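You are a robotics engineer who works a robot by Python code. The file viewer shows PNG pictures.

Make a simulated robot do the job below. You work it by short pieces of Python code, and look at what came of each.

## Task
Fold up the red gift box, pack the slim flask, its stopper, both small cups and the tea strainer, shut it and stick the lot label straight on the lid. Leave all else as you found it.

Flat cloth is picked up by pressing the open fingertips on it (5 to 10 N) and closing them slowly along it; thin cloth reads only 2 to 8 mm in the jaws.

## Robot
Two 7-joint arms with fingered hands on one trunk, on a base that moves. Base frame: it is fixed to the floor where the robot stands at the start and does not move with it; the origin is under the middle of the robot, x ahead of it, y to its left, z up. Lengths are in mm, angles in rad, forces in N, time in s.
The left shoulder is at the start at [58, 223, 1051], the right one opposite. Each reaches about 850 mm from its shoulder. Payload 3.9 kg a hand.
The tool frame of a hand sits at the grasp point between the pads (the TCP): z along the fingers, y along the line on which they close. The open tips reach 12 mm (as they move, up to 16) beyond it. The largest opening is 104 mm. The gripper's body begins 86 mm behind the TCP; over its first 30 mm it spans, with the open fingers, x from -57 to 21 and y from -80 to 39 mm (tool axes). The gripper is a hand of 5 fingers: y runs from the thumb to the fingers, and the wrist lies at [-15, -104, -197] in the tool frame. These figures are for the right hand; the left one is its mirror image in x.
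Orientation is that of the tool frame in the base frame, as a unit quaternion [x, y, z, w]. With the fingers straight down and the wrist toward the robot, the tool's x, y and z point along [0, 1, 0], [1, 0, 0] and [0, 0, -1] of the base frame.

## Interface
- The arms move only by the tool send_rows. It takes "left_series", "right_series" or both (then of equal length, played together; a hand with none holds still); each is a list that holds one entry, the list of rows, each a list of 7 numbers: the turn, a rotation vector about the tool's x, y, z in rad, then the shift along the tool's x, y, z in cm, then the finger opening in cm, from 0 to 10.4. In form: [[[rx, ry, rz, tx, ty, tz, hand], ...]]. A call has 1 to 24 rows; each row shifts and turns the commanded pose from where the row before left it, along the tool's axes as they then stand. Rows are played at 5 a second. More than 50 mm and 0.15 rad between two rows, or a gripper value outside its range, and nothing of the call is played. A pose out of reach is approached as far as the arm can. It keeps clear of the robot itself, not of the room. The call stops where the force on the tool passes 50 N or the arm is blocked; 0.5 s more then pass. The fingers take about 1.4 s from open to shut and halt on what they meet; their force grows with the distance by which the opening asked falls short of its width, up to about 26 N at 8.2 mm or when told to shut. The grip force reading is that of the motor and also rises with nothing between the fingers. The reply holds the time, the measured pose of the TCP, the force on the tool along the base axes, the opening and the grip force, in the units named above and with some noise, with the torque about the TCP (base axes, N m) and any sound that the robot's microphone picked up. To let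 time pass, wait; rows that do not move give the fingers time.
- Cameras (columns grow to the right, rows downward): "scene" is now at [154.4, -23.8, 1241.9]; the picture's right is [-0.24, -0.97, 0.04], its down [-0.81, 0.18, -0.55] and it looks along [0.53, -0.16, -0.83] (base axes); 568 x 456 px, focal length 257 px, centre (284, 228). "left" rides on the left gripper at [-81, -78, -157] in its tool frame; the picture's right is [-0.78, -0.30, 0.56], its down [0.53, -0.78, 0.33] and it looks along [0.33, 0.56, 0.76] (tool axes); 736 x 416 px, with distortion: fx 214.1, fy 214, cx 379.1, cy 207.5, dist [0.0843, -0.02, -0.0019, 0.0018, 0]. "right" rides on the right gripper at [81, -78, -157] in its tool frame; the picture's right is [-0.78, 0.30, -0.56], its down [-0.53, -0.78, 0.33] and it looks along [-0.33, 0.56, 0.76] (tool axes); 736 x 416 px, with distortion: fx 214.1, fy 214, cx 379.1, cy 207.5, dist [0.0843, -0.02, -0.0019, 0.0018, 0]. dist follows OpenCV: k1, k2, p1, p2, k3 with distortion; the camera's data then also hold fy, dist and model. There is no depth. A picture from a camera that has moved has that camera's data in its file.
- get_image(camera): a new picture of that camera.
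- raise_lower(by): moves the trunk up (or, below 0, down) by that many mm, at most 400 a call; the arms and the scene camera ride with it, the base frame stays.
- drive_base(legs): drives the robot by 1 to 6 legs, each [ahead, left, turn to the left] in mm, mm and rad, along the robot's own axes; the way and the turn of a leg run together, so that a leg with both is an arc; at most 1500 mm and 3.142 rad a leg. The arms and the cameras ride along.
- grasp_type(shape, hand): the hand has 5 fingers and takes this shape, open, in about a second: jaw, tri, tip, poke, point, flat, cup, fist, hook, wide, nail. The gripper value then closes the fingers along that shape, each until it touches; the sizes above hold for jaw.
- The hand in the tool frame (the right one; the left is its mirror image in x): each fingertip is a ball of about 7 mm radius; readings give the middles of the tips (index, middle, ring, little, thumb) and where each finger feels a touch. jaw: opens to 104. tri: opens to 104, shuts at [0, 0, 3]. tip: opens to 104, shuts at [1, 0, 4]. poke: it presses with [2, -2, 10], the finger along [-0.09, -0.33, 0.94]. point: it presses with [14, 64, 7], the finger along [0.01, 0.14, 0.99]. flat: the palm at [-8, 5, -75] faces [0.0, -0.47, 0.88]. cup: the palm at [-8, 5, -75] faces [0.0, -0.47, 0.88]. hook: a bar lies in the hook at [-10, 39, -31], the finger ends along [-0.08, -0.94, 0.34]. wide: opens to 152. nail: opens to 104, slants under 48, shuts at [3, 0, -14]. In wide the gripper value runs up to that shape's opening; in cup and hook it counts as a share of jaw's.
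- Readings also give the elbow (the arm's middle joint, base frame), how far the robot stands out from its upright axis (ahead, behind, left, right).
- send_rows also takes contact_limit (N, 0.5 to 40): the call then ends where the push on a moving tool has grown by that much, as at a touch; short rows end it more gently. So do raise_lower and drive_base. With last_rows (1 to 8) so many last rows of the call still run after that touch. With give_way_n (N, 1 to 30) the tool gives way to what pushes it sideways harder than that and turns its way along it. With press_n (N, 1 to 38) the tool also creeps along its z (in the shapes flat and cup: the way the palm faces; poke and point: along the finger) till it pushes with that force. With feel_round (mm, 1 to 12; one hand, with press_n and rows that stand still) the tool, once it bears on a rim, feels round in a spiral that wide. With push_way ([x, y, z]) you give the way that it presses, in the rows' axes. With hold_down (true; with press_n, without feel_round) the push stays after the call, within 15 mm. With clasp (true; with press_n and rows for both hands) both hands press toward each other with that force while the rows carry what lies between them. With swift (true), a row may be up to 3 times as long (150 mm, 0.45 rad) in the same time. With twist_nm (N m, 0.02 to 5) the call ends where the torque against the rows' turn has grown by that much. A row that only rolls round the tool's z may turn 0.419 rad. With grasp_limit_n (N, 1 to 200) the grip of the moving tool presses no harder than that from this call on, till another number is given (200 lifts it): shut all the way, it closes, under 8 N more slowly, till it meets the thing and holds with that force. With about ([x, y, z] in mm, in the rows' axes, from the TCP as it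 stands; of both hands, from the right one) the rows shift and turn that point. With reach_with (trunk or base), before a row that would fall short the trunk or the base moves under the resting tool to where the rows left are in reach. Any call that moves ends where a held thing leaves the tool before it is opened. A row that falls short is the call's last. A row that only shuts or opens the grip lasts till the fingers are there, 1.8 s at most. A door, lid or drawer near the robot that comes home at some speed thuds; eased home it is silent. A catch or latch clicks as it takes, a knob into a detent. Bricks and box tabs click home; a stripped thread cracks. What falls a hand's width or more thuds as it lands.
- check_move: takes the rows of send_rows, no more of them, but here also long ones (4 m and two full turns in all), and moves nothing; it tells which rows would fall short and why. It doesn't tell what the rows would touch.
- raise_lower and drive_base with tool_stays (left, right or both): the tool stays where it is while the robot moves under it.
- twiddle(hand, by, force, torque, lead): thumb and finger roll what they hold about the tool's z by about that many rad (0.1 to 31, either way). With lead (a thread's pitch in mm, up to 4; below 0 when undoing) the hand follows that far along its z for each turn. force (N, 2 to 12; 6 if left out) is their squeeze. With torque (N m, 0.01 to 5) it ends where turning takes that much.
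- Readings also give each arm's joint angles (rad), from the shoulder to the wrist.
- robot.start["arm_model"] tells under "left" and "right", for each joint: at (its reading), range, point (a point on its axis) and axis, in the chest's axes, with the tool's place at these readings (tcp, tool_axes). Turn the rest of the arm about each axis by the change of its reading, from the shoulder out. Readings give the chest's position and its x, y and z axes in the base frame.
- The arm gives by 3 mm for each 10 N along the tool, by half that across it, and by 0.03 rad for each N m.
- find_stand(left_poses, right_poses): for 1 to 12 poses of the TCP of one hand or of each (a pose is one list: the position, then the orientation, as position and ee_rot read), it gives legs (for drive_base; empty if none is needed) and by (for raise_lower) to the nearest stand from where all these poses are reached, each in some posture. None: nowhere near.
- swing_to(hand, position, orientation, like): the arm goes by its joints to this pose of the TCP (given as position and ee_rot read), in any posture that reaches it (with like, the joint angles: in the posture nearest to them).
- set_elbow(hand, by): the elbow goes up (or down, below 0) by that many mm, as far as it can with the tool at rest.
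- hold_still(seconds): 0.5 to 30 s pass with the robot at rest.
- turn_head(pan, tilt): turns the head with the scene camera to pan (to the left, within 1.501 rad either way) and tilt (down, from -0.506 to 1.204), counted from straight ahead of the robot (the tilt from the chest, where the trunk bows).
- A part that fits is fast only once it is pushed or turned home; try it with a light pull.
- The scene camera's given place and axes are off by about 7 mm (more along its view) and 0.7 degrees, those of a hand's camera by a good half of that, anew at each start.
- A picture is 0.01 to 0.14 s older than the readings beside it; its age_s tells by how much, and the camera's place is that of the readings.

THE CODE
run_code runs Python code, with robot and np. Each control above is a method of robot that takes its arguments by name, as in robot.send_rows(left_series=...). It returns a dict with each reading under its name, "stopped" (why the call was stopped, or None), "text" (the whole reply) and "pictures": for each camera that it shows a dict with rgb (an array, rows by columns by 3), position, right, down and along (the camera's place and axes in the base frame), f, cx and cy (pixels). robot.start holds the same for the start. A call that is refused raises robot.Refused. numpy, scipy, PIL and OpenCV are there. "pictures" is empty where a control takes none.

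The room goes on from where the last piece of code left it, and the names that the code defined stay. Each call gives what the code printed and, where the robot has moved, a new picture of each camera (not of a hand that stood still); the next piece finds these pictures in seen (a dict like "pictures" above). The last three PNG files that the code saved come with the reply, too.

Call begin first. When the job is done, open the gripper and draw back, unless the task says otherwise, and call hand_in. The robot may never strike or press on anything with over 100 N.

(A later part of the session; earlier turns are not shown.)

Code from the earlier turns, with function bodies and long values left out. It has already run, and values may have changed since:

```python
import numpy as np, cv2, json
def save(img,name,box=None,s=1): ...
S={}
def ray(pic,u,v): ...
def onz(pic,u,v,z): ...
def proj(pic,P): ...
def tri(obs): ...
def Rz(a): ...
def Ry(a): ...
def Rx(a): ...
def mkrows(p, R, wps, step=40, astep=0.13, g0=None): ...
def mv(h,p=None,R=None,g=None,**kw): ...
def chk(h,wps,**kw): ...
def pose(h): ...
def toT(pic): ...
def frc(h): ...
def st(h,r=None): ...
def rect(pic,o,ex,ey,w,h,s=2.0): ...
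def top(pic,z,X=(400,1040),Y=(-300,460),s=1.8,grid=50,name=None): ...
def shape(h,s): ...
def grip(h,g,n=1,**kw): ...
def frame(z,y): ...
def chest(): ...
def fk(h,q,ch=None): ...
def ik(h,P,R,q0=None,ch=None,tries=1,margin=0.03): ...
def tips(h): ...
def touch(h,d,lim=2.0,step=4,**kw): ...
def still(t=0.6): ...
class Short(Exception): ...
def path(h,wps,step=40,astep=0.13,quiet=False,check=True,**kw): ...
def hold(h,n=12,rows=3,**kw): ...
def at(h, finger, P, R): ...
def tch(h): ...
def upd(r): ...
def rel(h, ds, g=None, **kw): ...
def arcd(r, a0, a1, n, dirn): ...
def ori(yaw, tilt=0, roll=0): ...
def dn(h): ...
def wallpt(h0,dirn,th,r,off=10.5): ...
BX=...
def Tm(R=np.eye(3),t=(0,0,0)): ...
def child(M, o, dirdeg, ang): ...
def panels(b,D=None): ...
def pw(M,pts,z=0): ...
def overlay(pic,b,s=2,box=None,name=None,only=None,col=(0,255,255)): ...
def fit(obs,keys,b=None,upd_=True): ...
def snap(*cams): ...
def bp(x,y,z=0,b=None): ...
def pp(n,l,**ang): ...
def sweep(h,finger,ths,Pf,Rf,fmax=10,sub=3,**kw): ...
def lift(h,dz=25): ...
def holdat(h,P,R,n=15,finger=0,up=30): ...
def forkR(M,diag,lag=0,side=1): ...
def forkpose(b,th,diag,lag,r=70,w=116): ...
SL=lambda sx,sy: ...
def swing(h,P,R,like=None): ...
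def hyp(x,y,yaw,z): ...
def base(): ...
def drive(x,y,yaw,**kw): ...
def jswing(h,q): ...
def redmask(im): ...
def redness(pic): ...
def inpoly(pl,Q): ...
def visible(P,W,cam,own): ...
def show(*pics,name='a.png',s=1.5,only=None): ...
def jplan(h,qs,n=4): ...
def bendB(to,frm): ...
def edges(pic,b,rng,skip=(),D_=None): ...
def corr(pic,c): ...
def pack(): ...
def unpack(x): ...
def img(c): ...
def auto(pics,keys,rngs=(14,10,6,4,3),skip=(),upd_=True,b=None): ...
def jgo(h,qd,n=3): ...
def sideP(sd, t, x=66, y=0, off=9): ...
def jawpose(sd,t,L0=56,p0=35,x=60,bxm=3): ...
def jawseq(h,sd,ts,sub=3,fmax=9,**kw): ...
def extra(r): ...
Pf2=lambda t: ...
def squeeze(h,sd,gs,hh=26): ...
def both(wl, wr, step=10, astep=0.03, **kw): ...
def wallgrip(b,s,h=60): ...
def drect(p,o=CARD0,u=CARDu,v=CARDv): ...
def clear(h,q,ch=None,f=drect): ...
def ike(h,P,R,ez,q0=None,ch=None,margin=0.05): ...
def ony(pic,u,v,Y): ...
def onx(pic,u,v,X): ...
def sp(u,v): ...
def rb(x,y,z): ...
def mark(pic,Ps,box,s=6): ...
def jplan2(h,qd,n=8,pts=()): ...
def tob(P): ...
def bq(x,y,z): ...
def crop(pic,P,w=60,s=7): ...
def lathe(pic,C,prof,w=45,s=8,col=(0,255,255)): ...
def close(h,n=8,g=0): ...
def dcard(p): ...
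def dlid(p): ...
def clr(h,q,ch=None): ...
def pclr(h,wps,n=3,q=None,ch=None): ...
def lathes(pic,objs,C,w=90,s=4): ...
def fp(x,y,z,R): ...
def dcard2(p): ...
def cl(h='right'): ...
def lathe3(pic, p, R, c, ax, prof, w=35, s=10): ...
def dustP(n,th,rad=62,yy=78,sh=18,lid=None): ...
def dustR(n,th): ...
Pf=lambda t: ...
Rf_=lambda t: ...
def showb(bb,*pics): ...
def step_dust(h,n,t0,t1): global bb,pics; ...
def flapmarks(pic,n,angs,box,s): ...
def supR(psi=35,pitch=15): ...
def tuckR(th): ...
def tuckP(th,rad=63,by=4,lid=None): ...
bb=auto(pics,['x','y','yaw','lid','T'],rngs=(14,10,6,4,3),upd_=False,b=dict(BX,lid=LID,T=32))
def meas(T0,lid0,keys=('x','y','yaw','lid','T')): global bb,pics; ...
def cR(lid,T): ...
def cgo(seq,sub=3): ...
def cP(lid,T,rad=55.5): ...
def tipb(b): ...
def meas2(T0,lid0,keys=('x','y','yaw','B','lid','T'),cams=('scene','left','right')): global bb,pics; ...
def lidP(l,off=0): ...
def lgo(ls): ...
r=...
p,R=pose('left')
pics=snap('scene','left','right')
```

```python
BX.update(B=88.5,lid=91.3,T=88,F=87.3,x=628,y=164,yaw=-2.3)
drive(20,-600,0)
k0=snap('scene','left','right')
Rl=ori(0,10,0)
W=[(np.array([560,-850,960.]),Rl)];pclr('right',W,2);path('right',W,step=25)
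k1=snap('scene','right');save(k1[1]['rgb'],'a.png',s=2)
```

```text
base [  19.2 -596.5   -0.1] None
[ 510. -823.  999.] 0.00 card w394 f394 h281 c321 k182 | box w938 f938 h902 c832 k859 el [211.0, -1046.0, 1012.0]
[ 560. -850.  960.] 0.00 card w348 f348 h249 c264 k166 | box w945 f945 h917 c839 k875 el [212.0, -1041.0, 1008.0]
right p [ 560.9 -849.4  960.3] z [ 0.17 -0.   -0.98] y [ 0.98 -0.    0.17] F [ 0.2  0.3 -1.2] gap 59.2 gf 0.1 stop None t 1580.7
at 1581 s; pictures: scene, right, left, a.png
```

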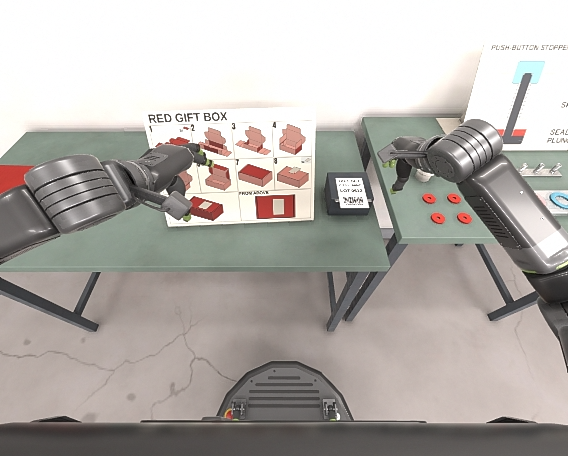

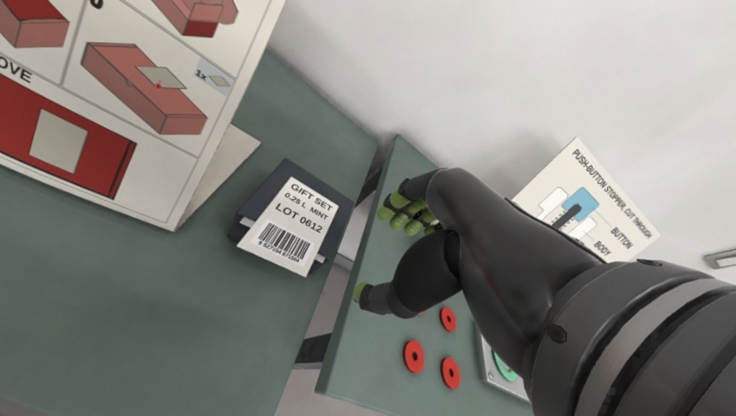

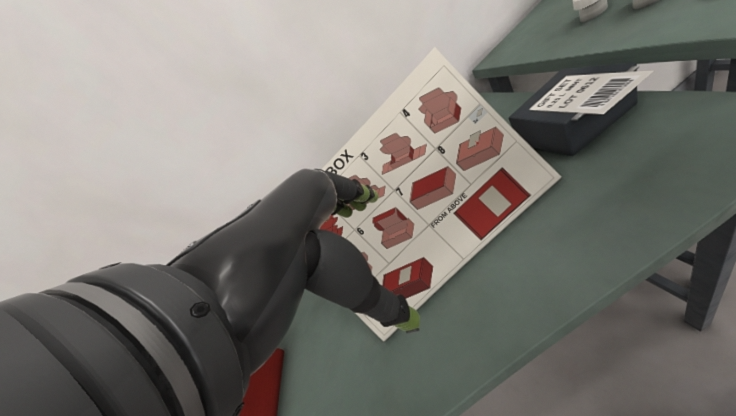

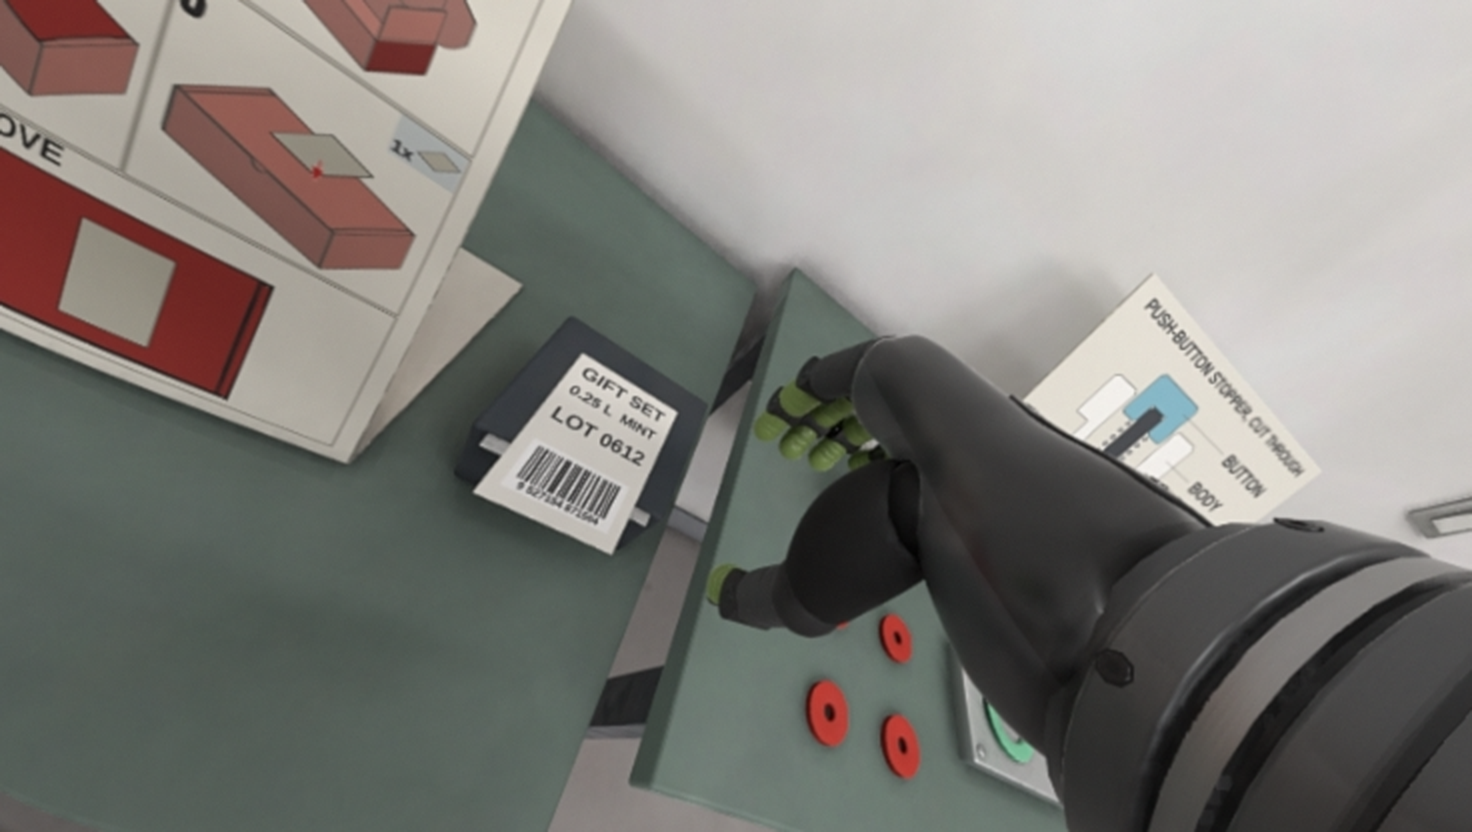

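```python
def cr(pic,box,s):
    return cv2.resize(np.ascontiguousarray(pic['rgb'][box[1]:box[3],box[0]:box[2]]),None,fx=s,fy=s,interpolation=cv2.INTER_CUBIC)
print(onz(k1[1],290,230,850),proj(k0[2],[[630,-780,850]]))
save(cr(k1[1],(220,150,370,290),7),'a.png');save(cr(k0[1],(500,55,670,165),7),'b.png');save(cr(k0[2],(290,130,430,260),7),'c.png')
```

```text
[ 595.888 -782.467  850.   ] [[325.167 214.715]]
at 1581 s; pictures: a.png, b.png, c.png
```

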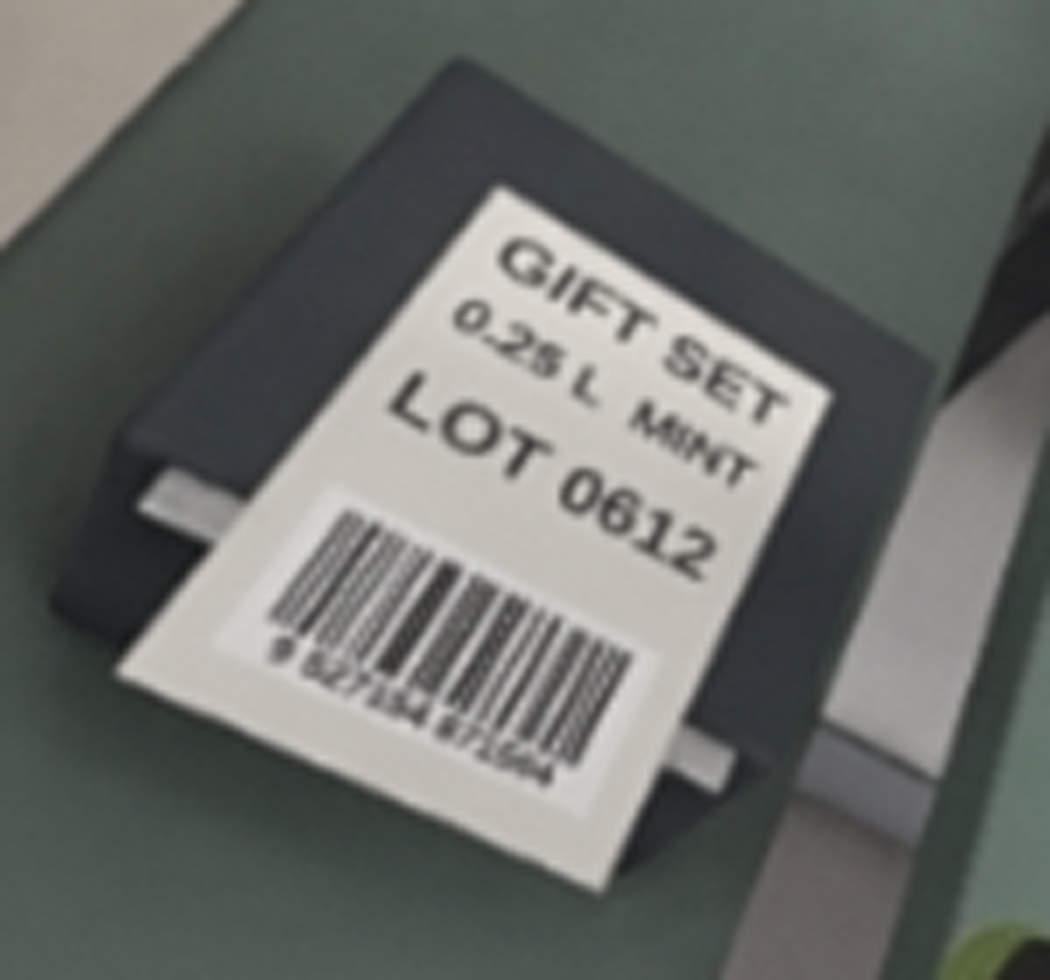

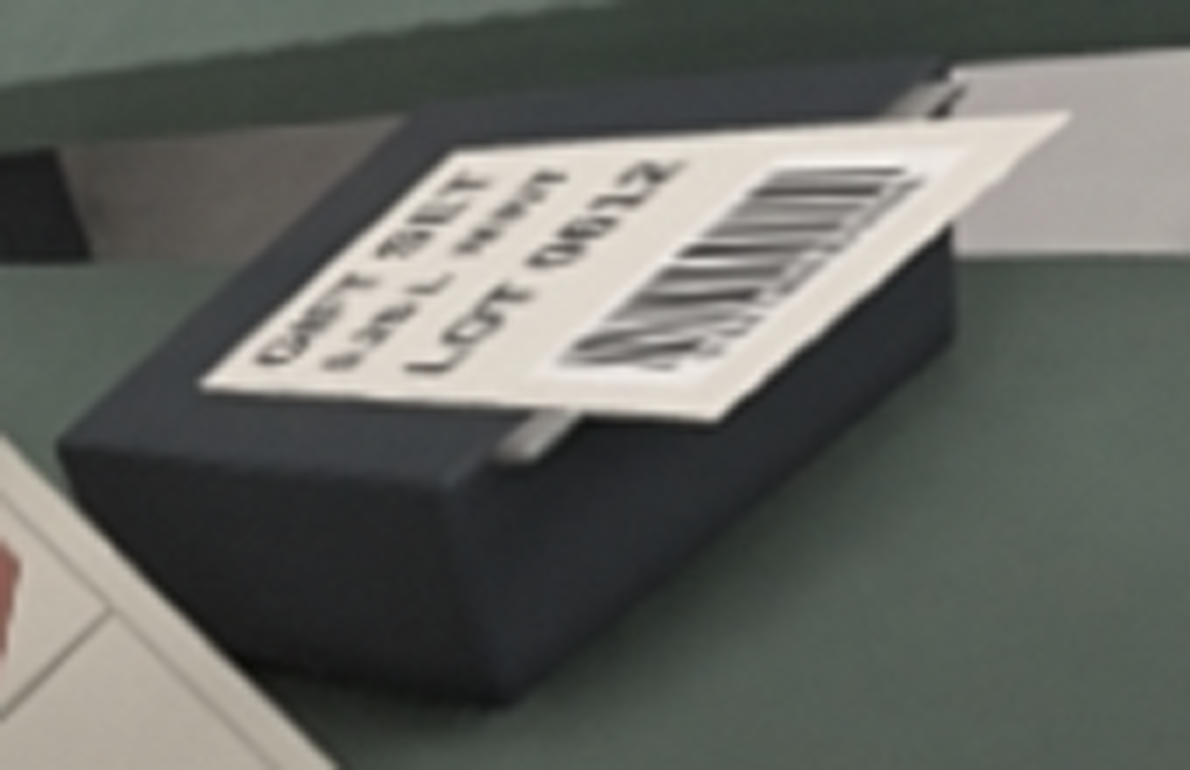

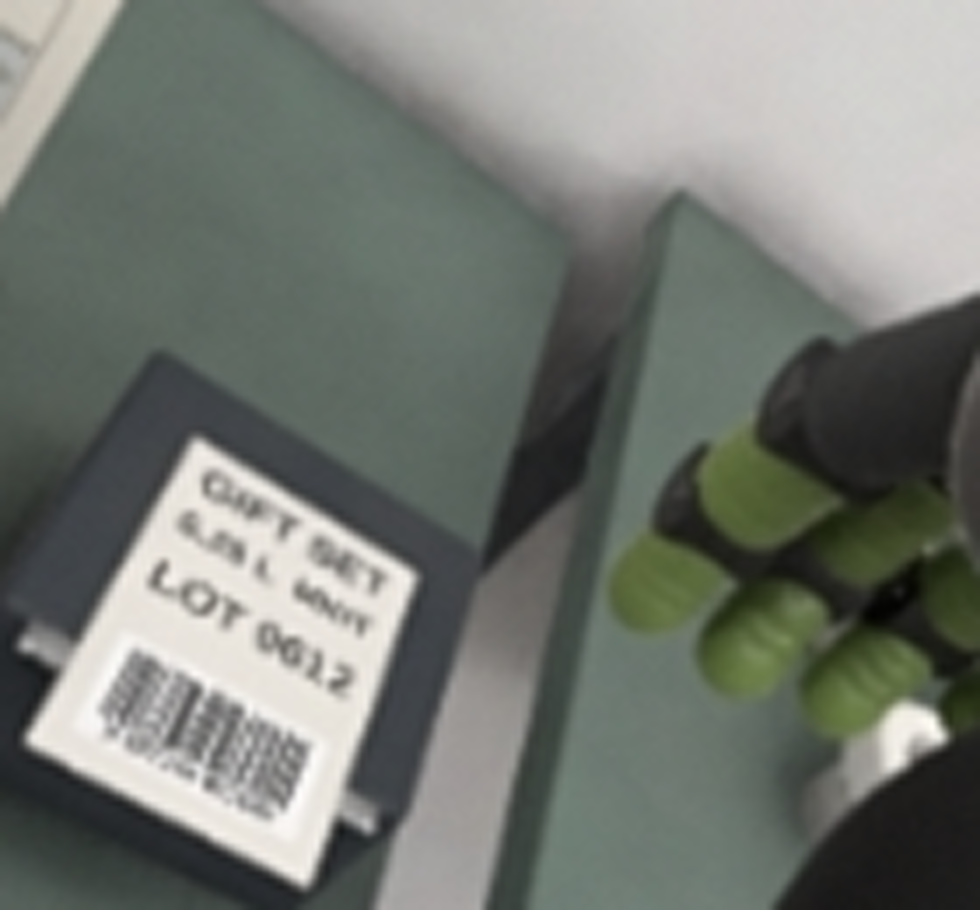

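```python
def px(o,s,u,v): return (o[0]+u/s-.5,o[1]+v/s-.5)
A=lambda u,v:(k1[1],)+px((220,150),7,u,v);B_=lambda u,v:(k0[1],)+px((500,55),7,u,v);C_=lambda u,v:(k0[2],)+px((290,130),7,u,v)
LC={}
for n,a,b,c in(('farL',(497,182),(197,385),(194,434)),('farR',(835,393),(453,152),(420,573)),('nearR',(603,895),(1076,111),(307,891)),('nearL',(114,671),(717,421),(24,743)),
               ('barL',(136,510),(533,462),(18,650)),('barR',(722,794),(963,88),(372,834)),('topL',(122,437),(452,488),(8,600)),('backL',(458,57),(57,445),(158,352))):
    P,res=tri([A(*a),B_(*b),C_(*c)]);LC[n]=P;print(n,P.round(1),res)
print(np.linalg.norm(LC['farL']-LC['farR']),np.linalg.norm(LC['nearL']-LC['nearR']),np.linalg.norm(LC['farL']-LC['nearL']),np.linalg.norm(LC['farR']-LC['nearR']))
```

```text
farL [ 664.  -745.1  858.5] [0.8, 0.2, 0.7]
farR [ 666.1 -822.5  857. ] [1.1, 0.4, 0.6]
nearR [ 550.6 -822.6  856.9] [0.8, 0.6, 0.4]
nearL [ 550.9 -746.4  856.1] [0.4, 0.1, 0.4]
barL [ 574.6 -734.7  854. ] [0.4, 0.4, 0.1]
barR [ 576.3 -835.1  853.6] [1.0, 0.5, 0.5]
topL [ 584.7 -726.6  853.9] [1.0, 0.4, 1.2]
backL [ 689.7 -725.2  854.7] [0.8, 0.6, 0.3]
77.49118523518545 76.14621330195577 113.20780535812246 115.48094355555705
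at 1581 s; pictures: none, as the robot has not moved
```

```python
Rlab=ori(0.3,76,0)
Plab=np.array([562.,-784.5,856.7])-Rlab@np.array([0,-1.5,3.5])
print(Plab)
path('right',[(np.array([500,-800,960.]),ori(0,30,0))],step=25,quiet=True)
shape('right','tri');grip('right',3.0,n=2)
W=[(Plab+[-60,0,60],Rlab),(Plab+[-35,0,0],Rlab)]
q=np.array(S['right_joint angles'])
for w in W+[(Plab,Rlab)]:
    e,q=ik('right',w[0],w[1],q);print('%.2f'%e,q.round(2),fk('right',q)[2][3].round(0),fk('right',q)[2][5].round(0))
path('right',W[:1],step=20,astep=0.1);print(S['right_joint angles'],S['right_elbow'])
path('right',W[1:],step=10,contact_limit=4);print(S['right_joint angles'],S['right_elbow'],np.round(S['right_fingertips'],0).tolist())
```

```text
[ 558.967 -784.516  859.002]
0.00 [ 0.36  0.81 -1.15  1.91 -1.5  -1.2   2.04] [  125. -1043.   956.] [ 282. -801.  865.]
0.00 [ 0.39  0.7  -1.19  1.63 -1.59 -1.21  2.22] [  138. -1015.   937.] [ 307. -801.  805.]
0.00 [ 0.46  0.65 -1.18  1.53 -1.57 -1.16  2.26] [  158. -1003.   936.] [ 342. -801.  805.]
right p [ 498.6 -786.5  919.3] z [ 0.97  0.   -0.24] y [0.24 0.   0.97] F [ 0.7 -0.3  0.8] gap 30.2 gf 0.1 stop None t 1587.4
[-0.012, 0.565, -0.602, 1.909, -1.778, -0.796, 2.073] [126.4, -981.1, 898.4]
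right p [ 524.5 -784.3  858.4] z [ 0.97  0.01 -0.24] y [0.24 0.   0.97] F [ 0.   0.1 -0.2] gap 30.2 gf 0.0 stop None t 1590.4
[0.087, 0.518, -0.698, 1.637, -1.913, -0.883, 2.29] [150.9, -962.5, 891.0] [[8.0, 22.0, 4.0], [-9.0, 23.0, 4.0], [-25.0, -7.0, -54.0], [-36.0, -8.0, -61.0], [0.0, -24.0, 3.0]]
at 1590 s; pictures: scene, right
```

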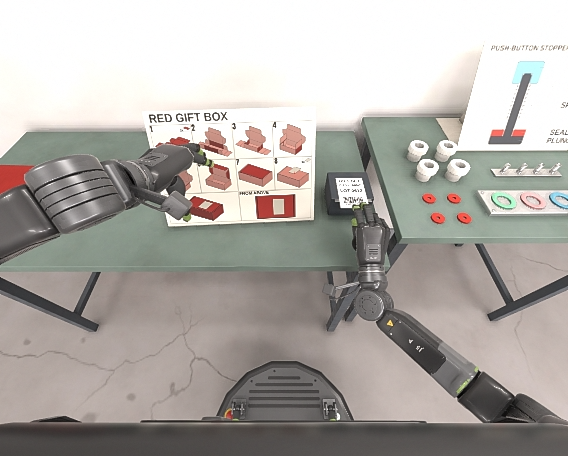

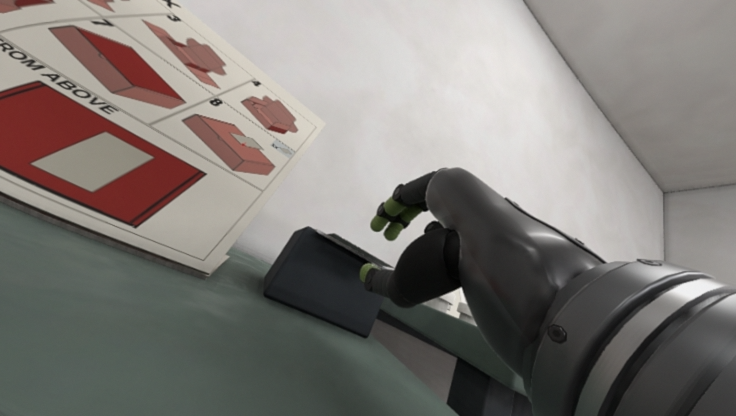

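```python
m1=snap('right')
path('right',[(Plab,Rlab)],step=5,contact_limit=3,quiet=True);path('right',[(Plab,Rlab)])
m2=snap('right','left')
Ls=[LC[k] for k in('nearL','nearR','farL','farR','barL','barR')]
save(np.hstack([mark(m1,Ls,(280,180,440,320),5),mark(m2[0],Ls,(280,180,440,320),5)]),'a.png');save(mark(m2[1],Ls,(520,40,720,170),6),'b.png');print(tips('right').round(0))
```

```text
right p [ 559.5 -785.3  858.4] z [ 0.97  0.01 -0.23] y [0.23 0.   0.97] F [0.8 0.1 0.3] gap 30.2 gf 0.1 stop None t 1592.8
[[ 568. -777.  879.]
 [ 569. -794.  880.]
 [ 505. -811.  864.]
 [ 498. -822.  865.]
 [ 557. -785.  834.]]
at 1593 s; pictures: scene, right, a.png, b.png
```

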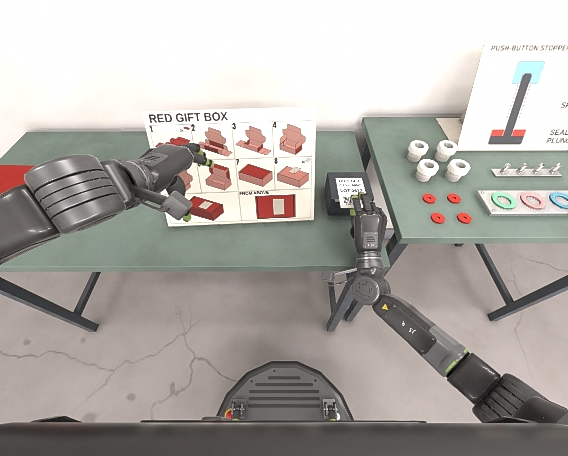

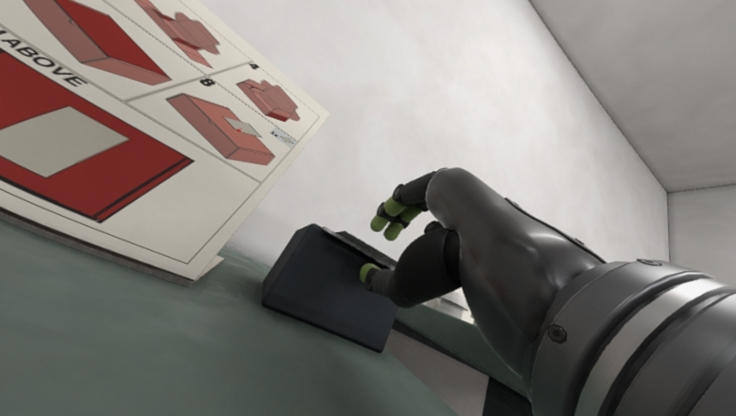

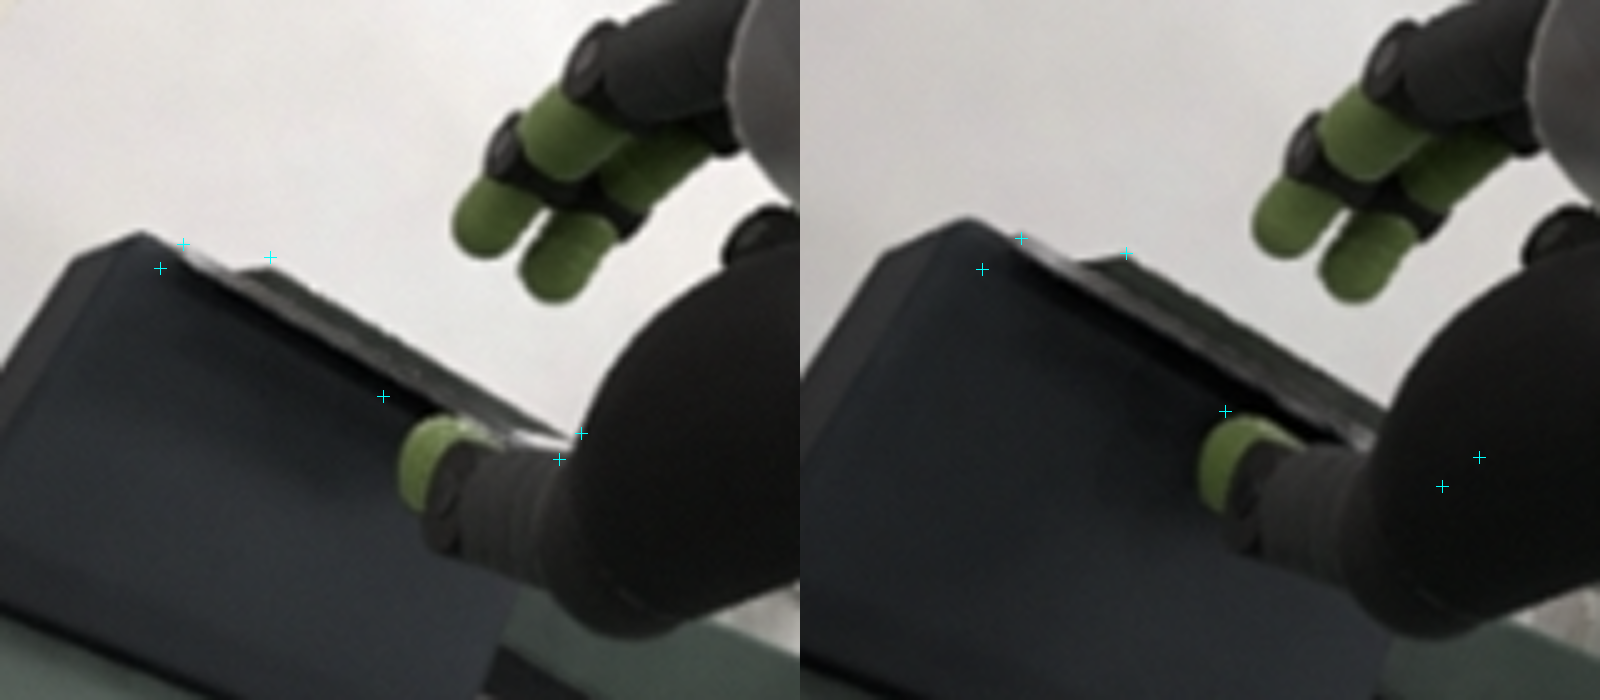

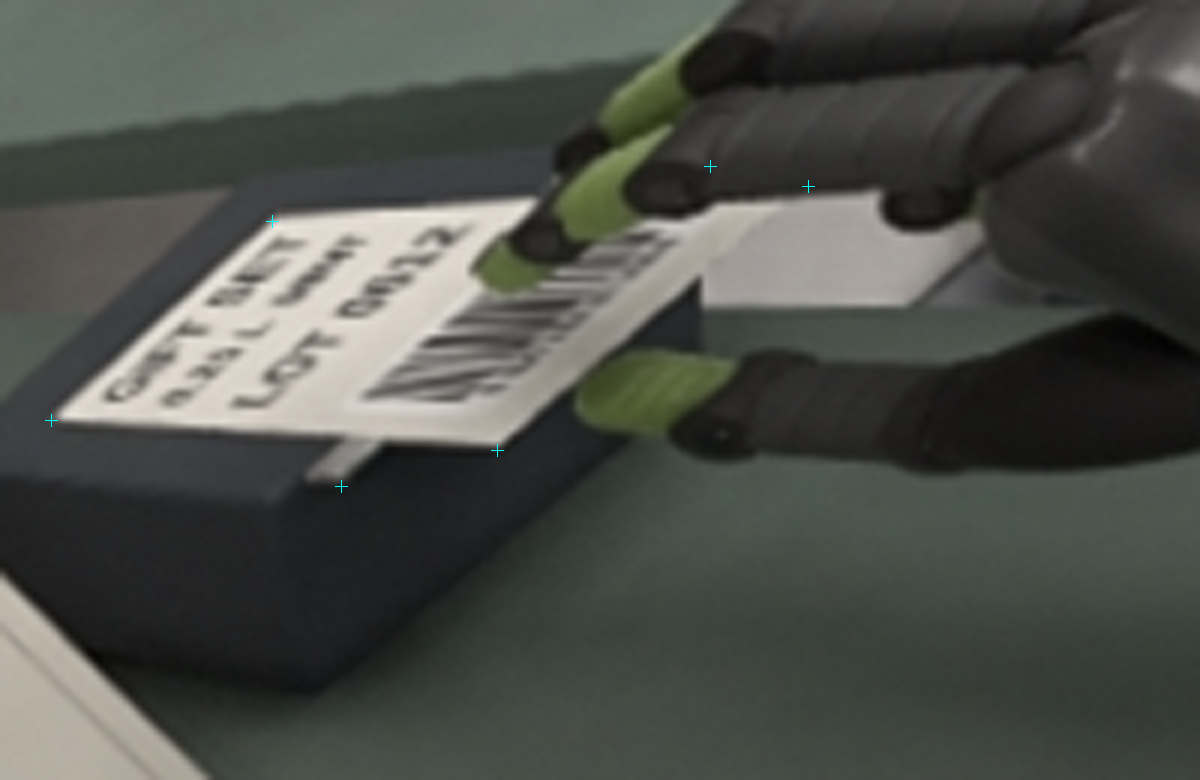

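```python
grip('right',1.2,n=2,grasp_limit_n=12);still(0.5);st('right');print(tips('right')[[0,1,4]].round(1).tolist(),tch('right'))
r=grip('right',0,n=1);print(extra(r));r=still(1.0);st('right');print(tips('right')[[0,1,4]].round(1).tolist(),tch('right'),extra(r))
m3=snap('right','left','scene')
save(np.hstack([mark(m3[0],Ls,(280,180,440,320),5),mark(m3[1],Ls,(520,40,720,180),5)]),'a.png')
```

```text
right p [ 559.5 -785.7  858.2] z [ 0.97  0.01 -0.24] y [0.24 0.   0.97] F [ 0.6 -0.4  0.2] gap 9.6 gf 0.2 stop None t 1594.9
[[565.6, -777.8, 870.2], [565.7, -794.8, 868.4], [559.2, -785.6, 843.8]] None
[]
right p [ 559.5 -785.7  858.3] z [ 0.97  0.01 -0.23] y [0.23 0.   0.97] F [ 0.1 -0.2  0.9] gap 0.0 gf 12.1 stop None t 1596.8
[[564.9, -778.3, 863.0], [564.6, -794.0, 861.9], [560.5, -786.0, 852.8]] [[7.5, 1.2, 4.2], [-9.3, 1.0, 5.1], None, None, [0.6, 0.2, 1.3]] []
at 1597 s; pictures: scene, right, a.png
```

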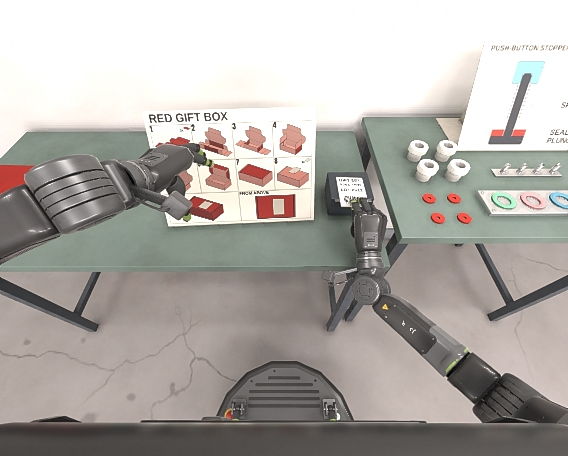

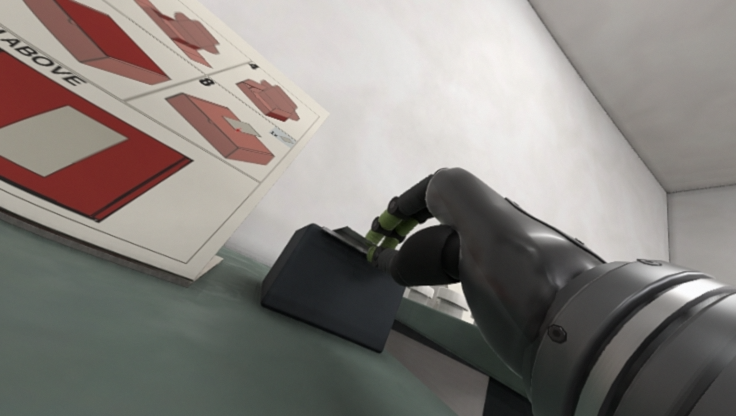

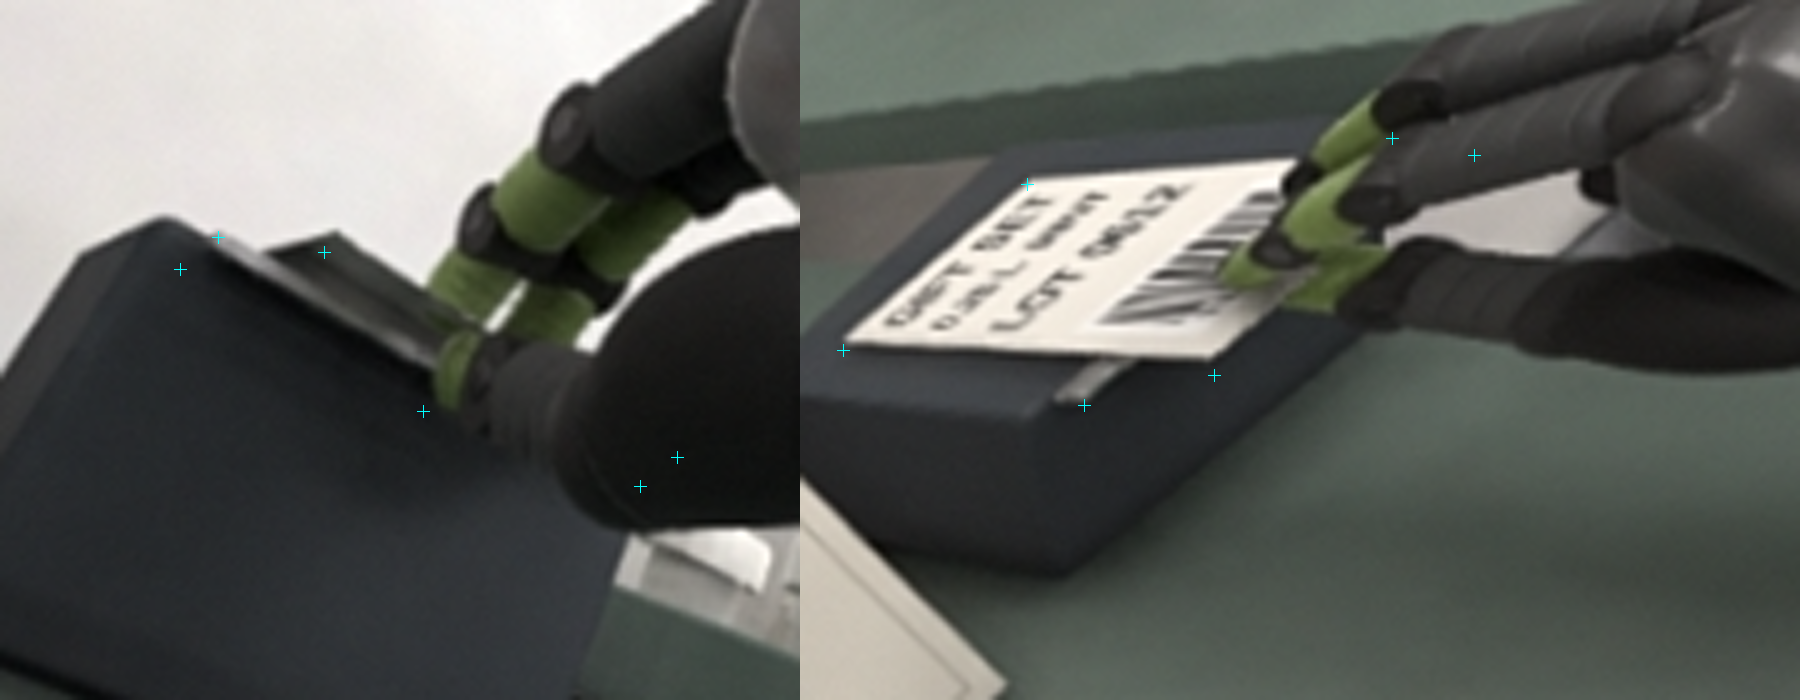

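```python
r=rel('right',[(-2,0,1)]*5,contact_limit=8);r2=still(0.5);st('right');print(extra(r),extra(r2),tch('right'))
m4=snap('left')
r=rel('right',[(-2,0,3)]*6,contact_limit=8);r2=still(0.5);st('right');print(extra(r),extra(r2),tch('right'))
m5=snap('left')
save(np.hstack([mark(m4,Ls,(520,20,736,180),4),mark(m5,Ls,(520,20,736,180),4)]),'a.png')
```

```text
right p [ 549.7 -786.   863.9] z [ 0.97  0.01 -0.24] y [0.24 0.   0.97] F [-0.   0.8  0.4] gap 0.0 gf 12.2 stop None t 1598.7
[] [] [[8.3, 0.4, 4.0], [-9.7, 0.2, 4.2], None, None, [-1.0, -0.1, 2.1]]
right p [ 535.9 -785.6  882.3] z [ 0.97  0.01 -0.24] y [0.24 0.   0.97] F [-0.3  0.6  0.4] gap 0.0 gf 12.3 stop None t 1601.0
[] [] [[7.3, 2.4, 4.0], [-9.0, 1.5, 4.5], None, None, [-0.4, 0.8, 3.2]]
at 1601 s; pictures: scene, right, a.png
```

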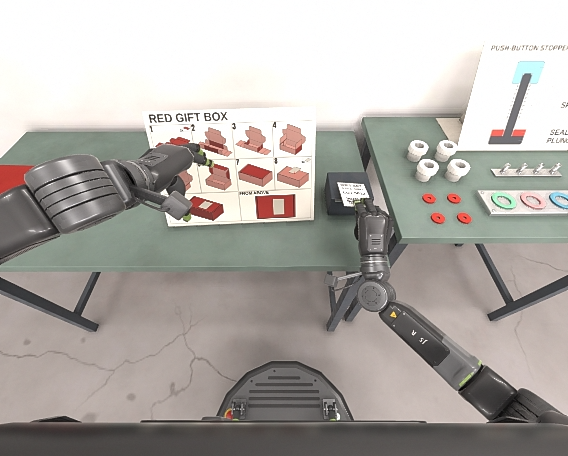

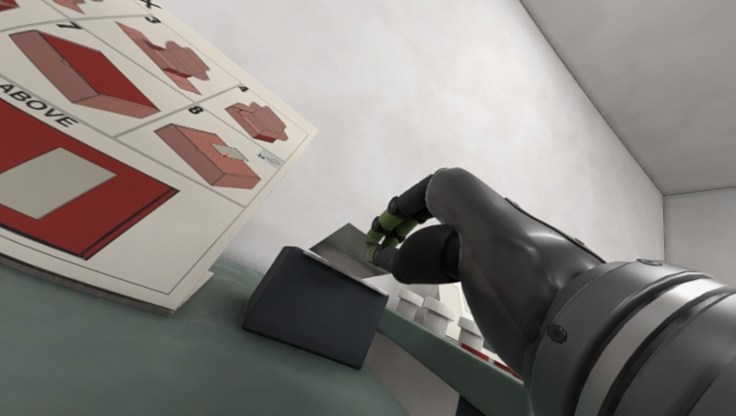

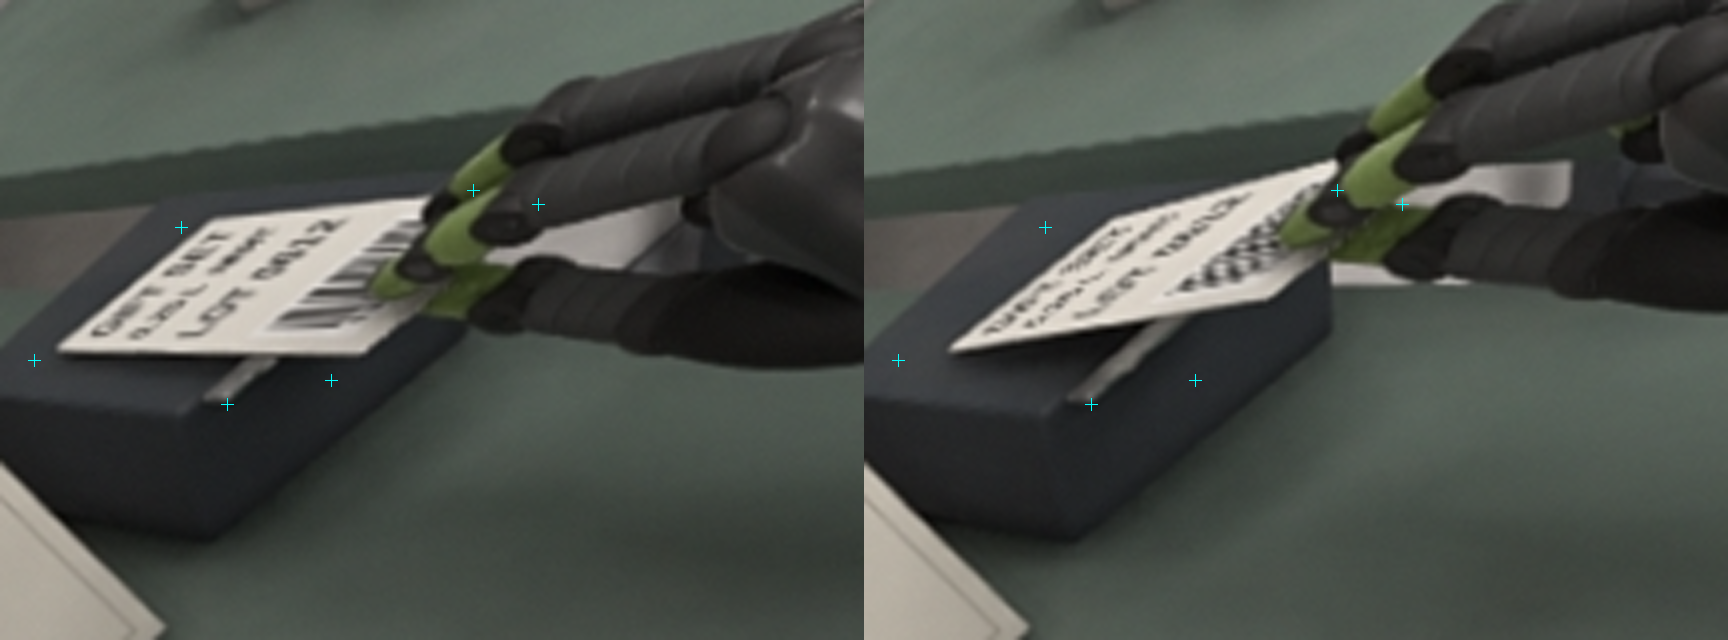

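```python
print(BX)
print(LC)
st('right'); st('left')
print(base(), chest())
r=snap('scene','left','right')
```

```text
{'x': 628, 'y': 164, 'z': 781.5, 'yaw': -2.3, 'pitch': 0, 'roll': 0, 'F': 87.3, 'B': 88.5, 'FL': 90, 'FR': 90, 'BL': 90, 'BR': 92, 'L': 88.18012312498638, 'R': 87.58748978077227, 'L2': 90, 'R2': 90, 'L3': 90, 'R3': 90, 'lid': 91.3, 'DL': 96.5, 'DR': 95, 'T': 88}
{'farL': array([ 664.04 , -745.07 ,  858.454]), 'farR': array([ 666.062, -822.521,  857.014]), 'nearR': array([ 550.582, -822.563,  856.897]), 'nearL': array([ 550.864, -746.421,  856.145]), 'barL': array([ 574.57 , -734.699,  854.021]), 'barR': array([ 576.327, -835.093,  853.576]), 'topL': array([ 584.703, -726.592,  853.901]), 'backL': array([ 689.696, -725.155,  854.744])}
right p [ 535.9 -785.6  882.3] z [ 0.97  0.01 -0.24] y [0.24 0.   0.97] F [-0.3  0.6  0.4] gap 0.0 gf 12.3 stop None t 1601.0
left p [ 459.6 -426.8 1020.6] z [ 0.33 -0.1  -0.94] y [ 0.9  -0.25  0.35] F [-0.3 -1.1  0.3] gap 98.8 gf 0.1 stop None t 1601.0
(np.float64(19.261295043572513), np.float64(-596.0175605745559), np.float64(-0.1145915590261648)) (array([  -0.073, -598.002, 1180.6  ]), array([[ 0.999, -0.001,  0.035],
       [ 0.   ,  1.   ,  0.   ],
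       [-0.035, -0.   ,  0.999]]))
at 1601 s; pictures: none, as the robot has not moved
```

```python
p,R=pose('right')
path('right',[(p+np.array([-10,0,25]),Rlab),(p+np.array([-25,0,50]),Rlab)],step=6)
still(0.6); st('right'); print(tch('right'))
a=snap('scene','left','right')
p,R=pose('right')
c=proj(a[0],np.array([p+[50,0,0]]))[0]; print(c)
u,v=int(c[0]),int(c[1])
save(cr(a[0],(max(u-70,0),max(v-60,0),u+70,v+60),6),'s.png')
```

```text
> right_touch: [[9.4, 1.7, 3.7], [-6.3, -0.4, 3.6], -, -, [-1.2, 1.6, 2.5]]
right p [ 511.3 -785.5  931.5] z [ 0.97  0.   -0.25] y [ 0.25 -0.    0.97] F [-0.7  0.4 -0.1] gap 0.0 gf 12.5 stop None t 1603.3
right p [ 511.5 -785.4  931.6] z [ 0.97  0.   -0.25] y [ 0.25 -0.    0.97] F [-0.5 -0.4 -0.5] gap 0.0 gf 12.1 stop None t 1603.9
[[8.5, 1.3, 4.3], [-6.7, 0.6, 3.6], None, None, [-0.5, 1.5, 2.4]]
[361.064 184.509]
at 1604 s; pictures: scene, right, s.png
```

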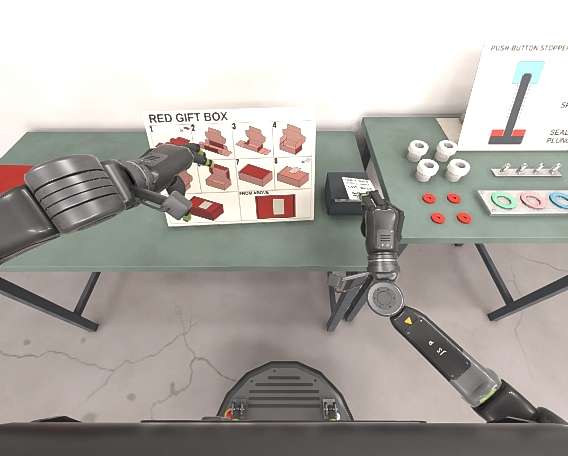

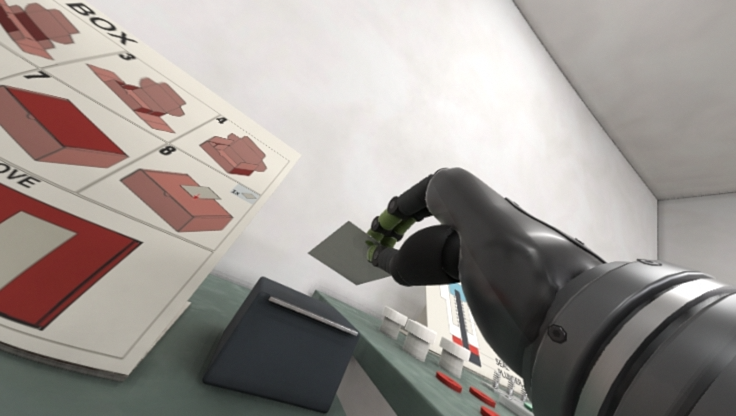

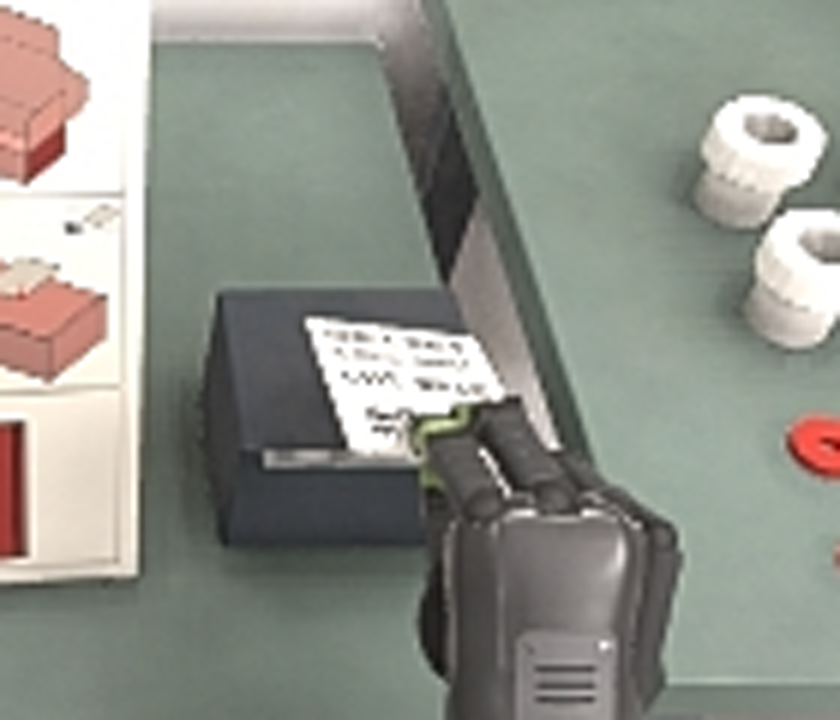

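```python
save(cr(a[2],(290,200,430,300),7),'r.png')
print(proj(a[1],np.array([p+[50,0,0]])))
save(a[1]['rgb'],'l.png')
```

```text
[[614.981  40.605]]
at 1604 s; pictures: r.png, l.png
```

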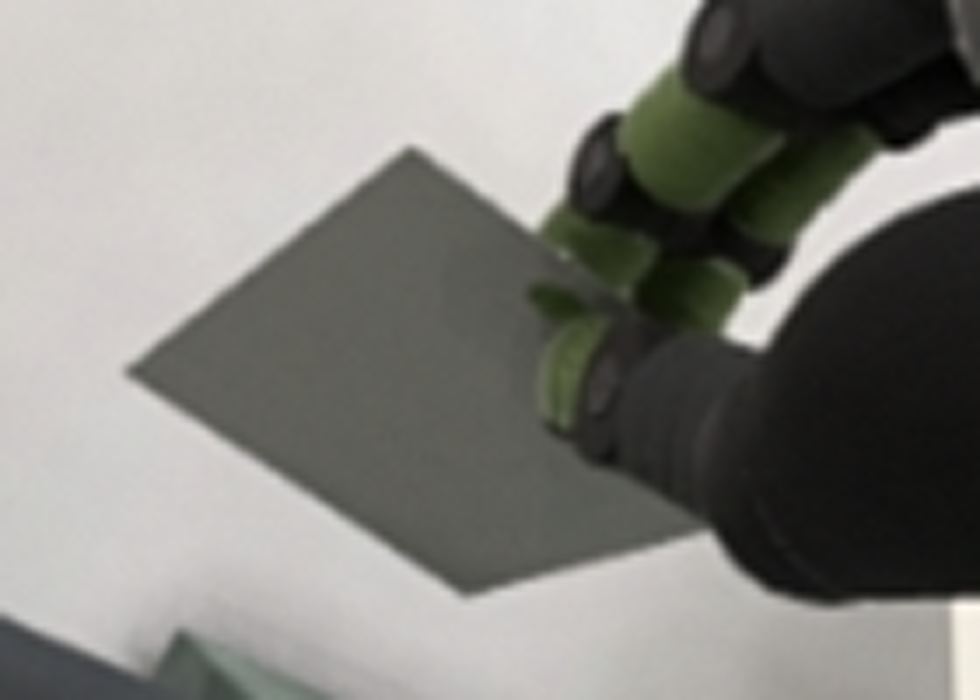

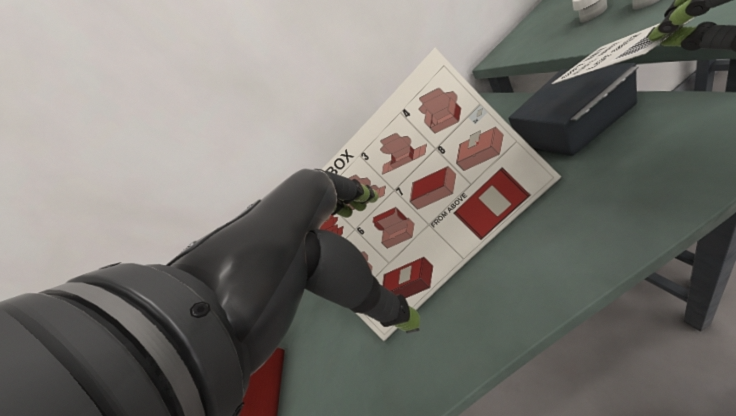

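```python
from scipy.optimize import least_squares
from scipy.spatial.transform import Rotation as Rot
LW,LL=76.5,114.
def lcorn(x):
    # x: centre(3), yaw,pitch(down at far),roll
    Rm=Rz(x[3])@Ry(x[4])@Rx(x[5])
    loc={'nearL':(-LL/2,LW/2,0),'farL':(LL/2,LW/2,0),'farR':(LL/2,-LW/2,0),'nearR':(-LL/2,-LW/2,0)}
    return {k:np.array(x[:3])+Rm@np.array(v) for k,v in loc.items()},Rm
print(Ry(10)@np.array([1,0,0]))
def fitl(obs,x0,edges=()):
    def res(x):
        C,_=lcorn(x); r=[]
        for pic,k,(u,v),w in obs:
            r+=list(w*(proj(pic,np.array([C[k]]))[0]-[u,v]))
        for pic,k1,k2,(u,v),w in edges:
            Ps=np.array([C[k1]+(C[k2]-C[k1])*t for t in np.linspace(0,1,41)])
            q=proj(pic,Ps); d=np.linalg.norm(q-[u,v],axis=1); i=min(max(int(np.argmin(d)),1),39)
            t=q[i+1]-q[i-1]; t/=np.linalg.norm(t); e=np.array([u,v])-q[i]
            r.append(w*(t[0]*e[1]-t[1]*e[0]))
        return np.array(r)
    s=least_squares(res,x0); print('fit',s.x.round(1),'res',s.fun.round(1)); return s.x
o=(290,200); s_=7
obs=[(a[2],'nearL',px(o,7,412,145),1),(a[2],'farL',px(o,7,125,372),1),(a[2],'farR',px(o,7,468,597),1)]
ed=[(a[2],'farR','nearR',px(o,7,708,528),1)]
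x1=fitl(obs,[555,-785,915,0,15,0],ed)
C,Rm=lcorn(x1); p,R=pose('right')
print({k:(v-p).round(1) for k,v in C.items()})
u,v=361,184
save(mark(a[0],list(C.values()),(u-70,v-60,u+70,v+60),6),'s.png')
save(mark(a[1],list(C.values()),(540,0,700,100),6),'l.png')
```

```text
[ 0.985  0.    -0.174]
fit [ 563.7 -786.5  917.3   -1.4   17.3    6. ] res [-0.  -0.   0.   0.1 -0.  -0.1 -0.1]
{'nearL': array([-0. , 38.2,  6.5]), 'farL': array([108.8,  35.5, -27.4]), 'farR': array([104.5, -40.5, -35. ]), 'nearR': array([ -4.3, -37.7,  -1.1])}
at 1604 s; pictures: s.png, l.png
```

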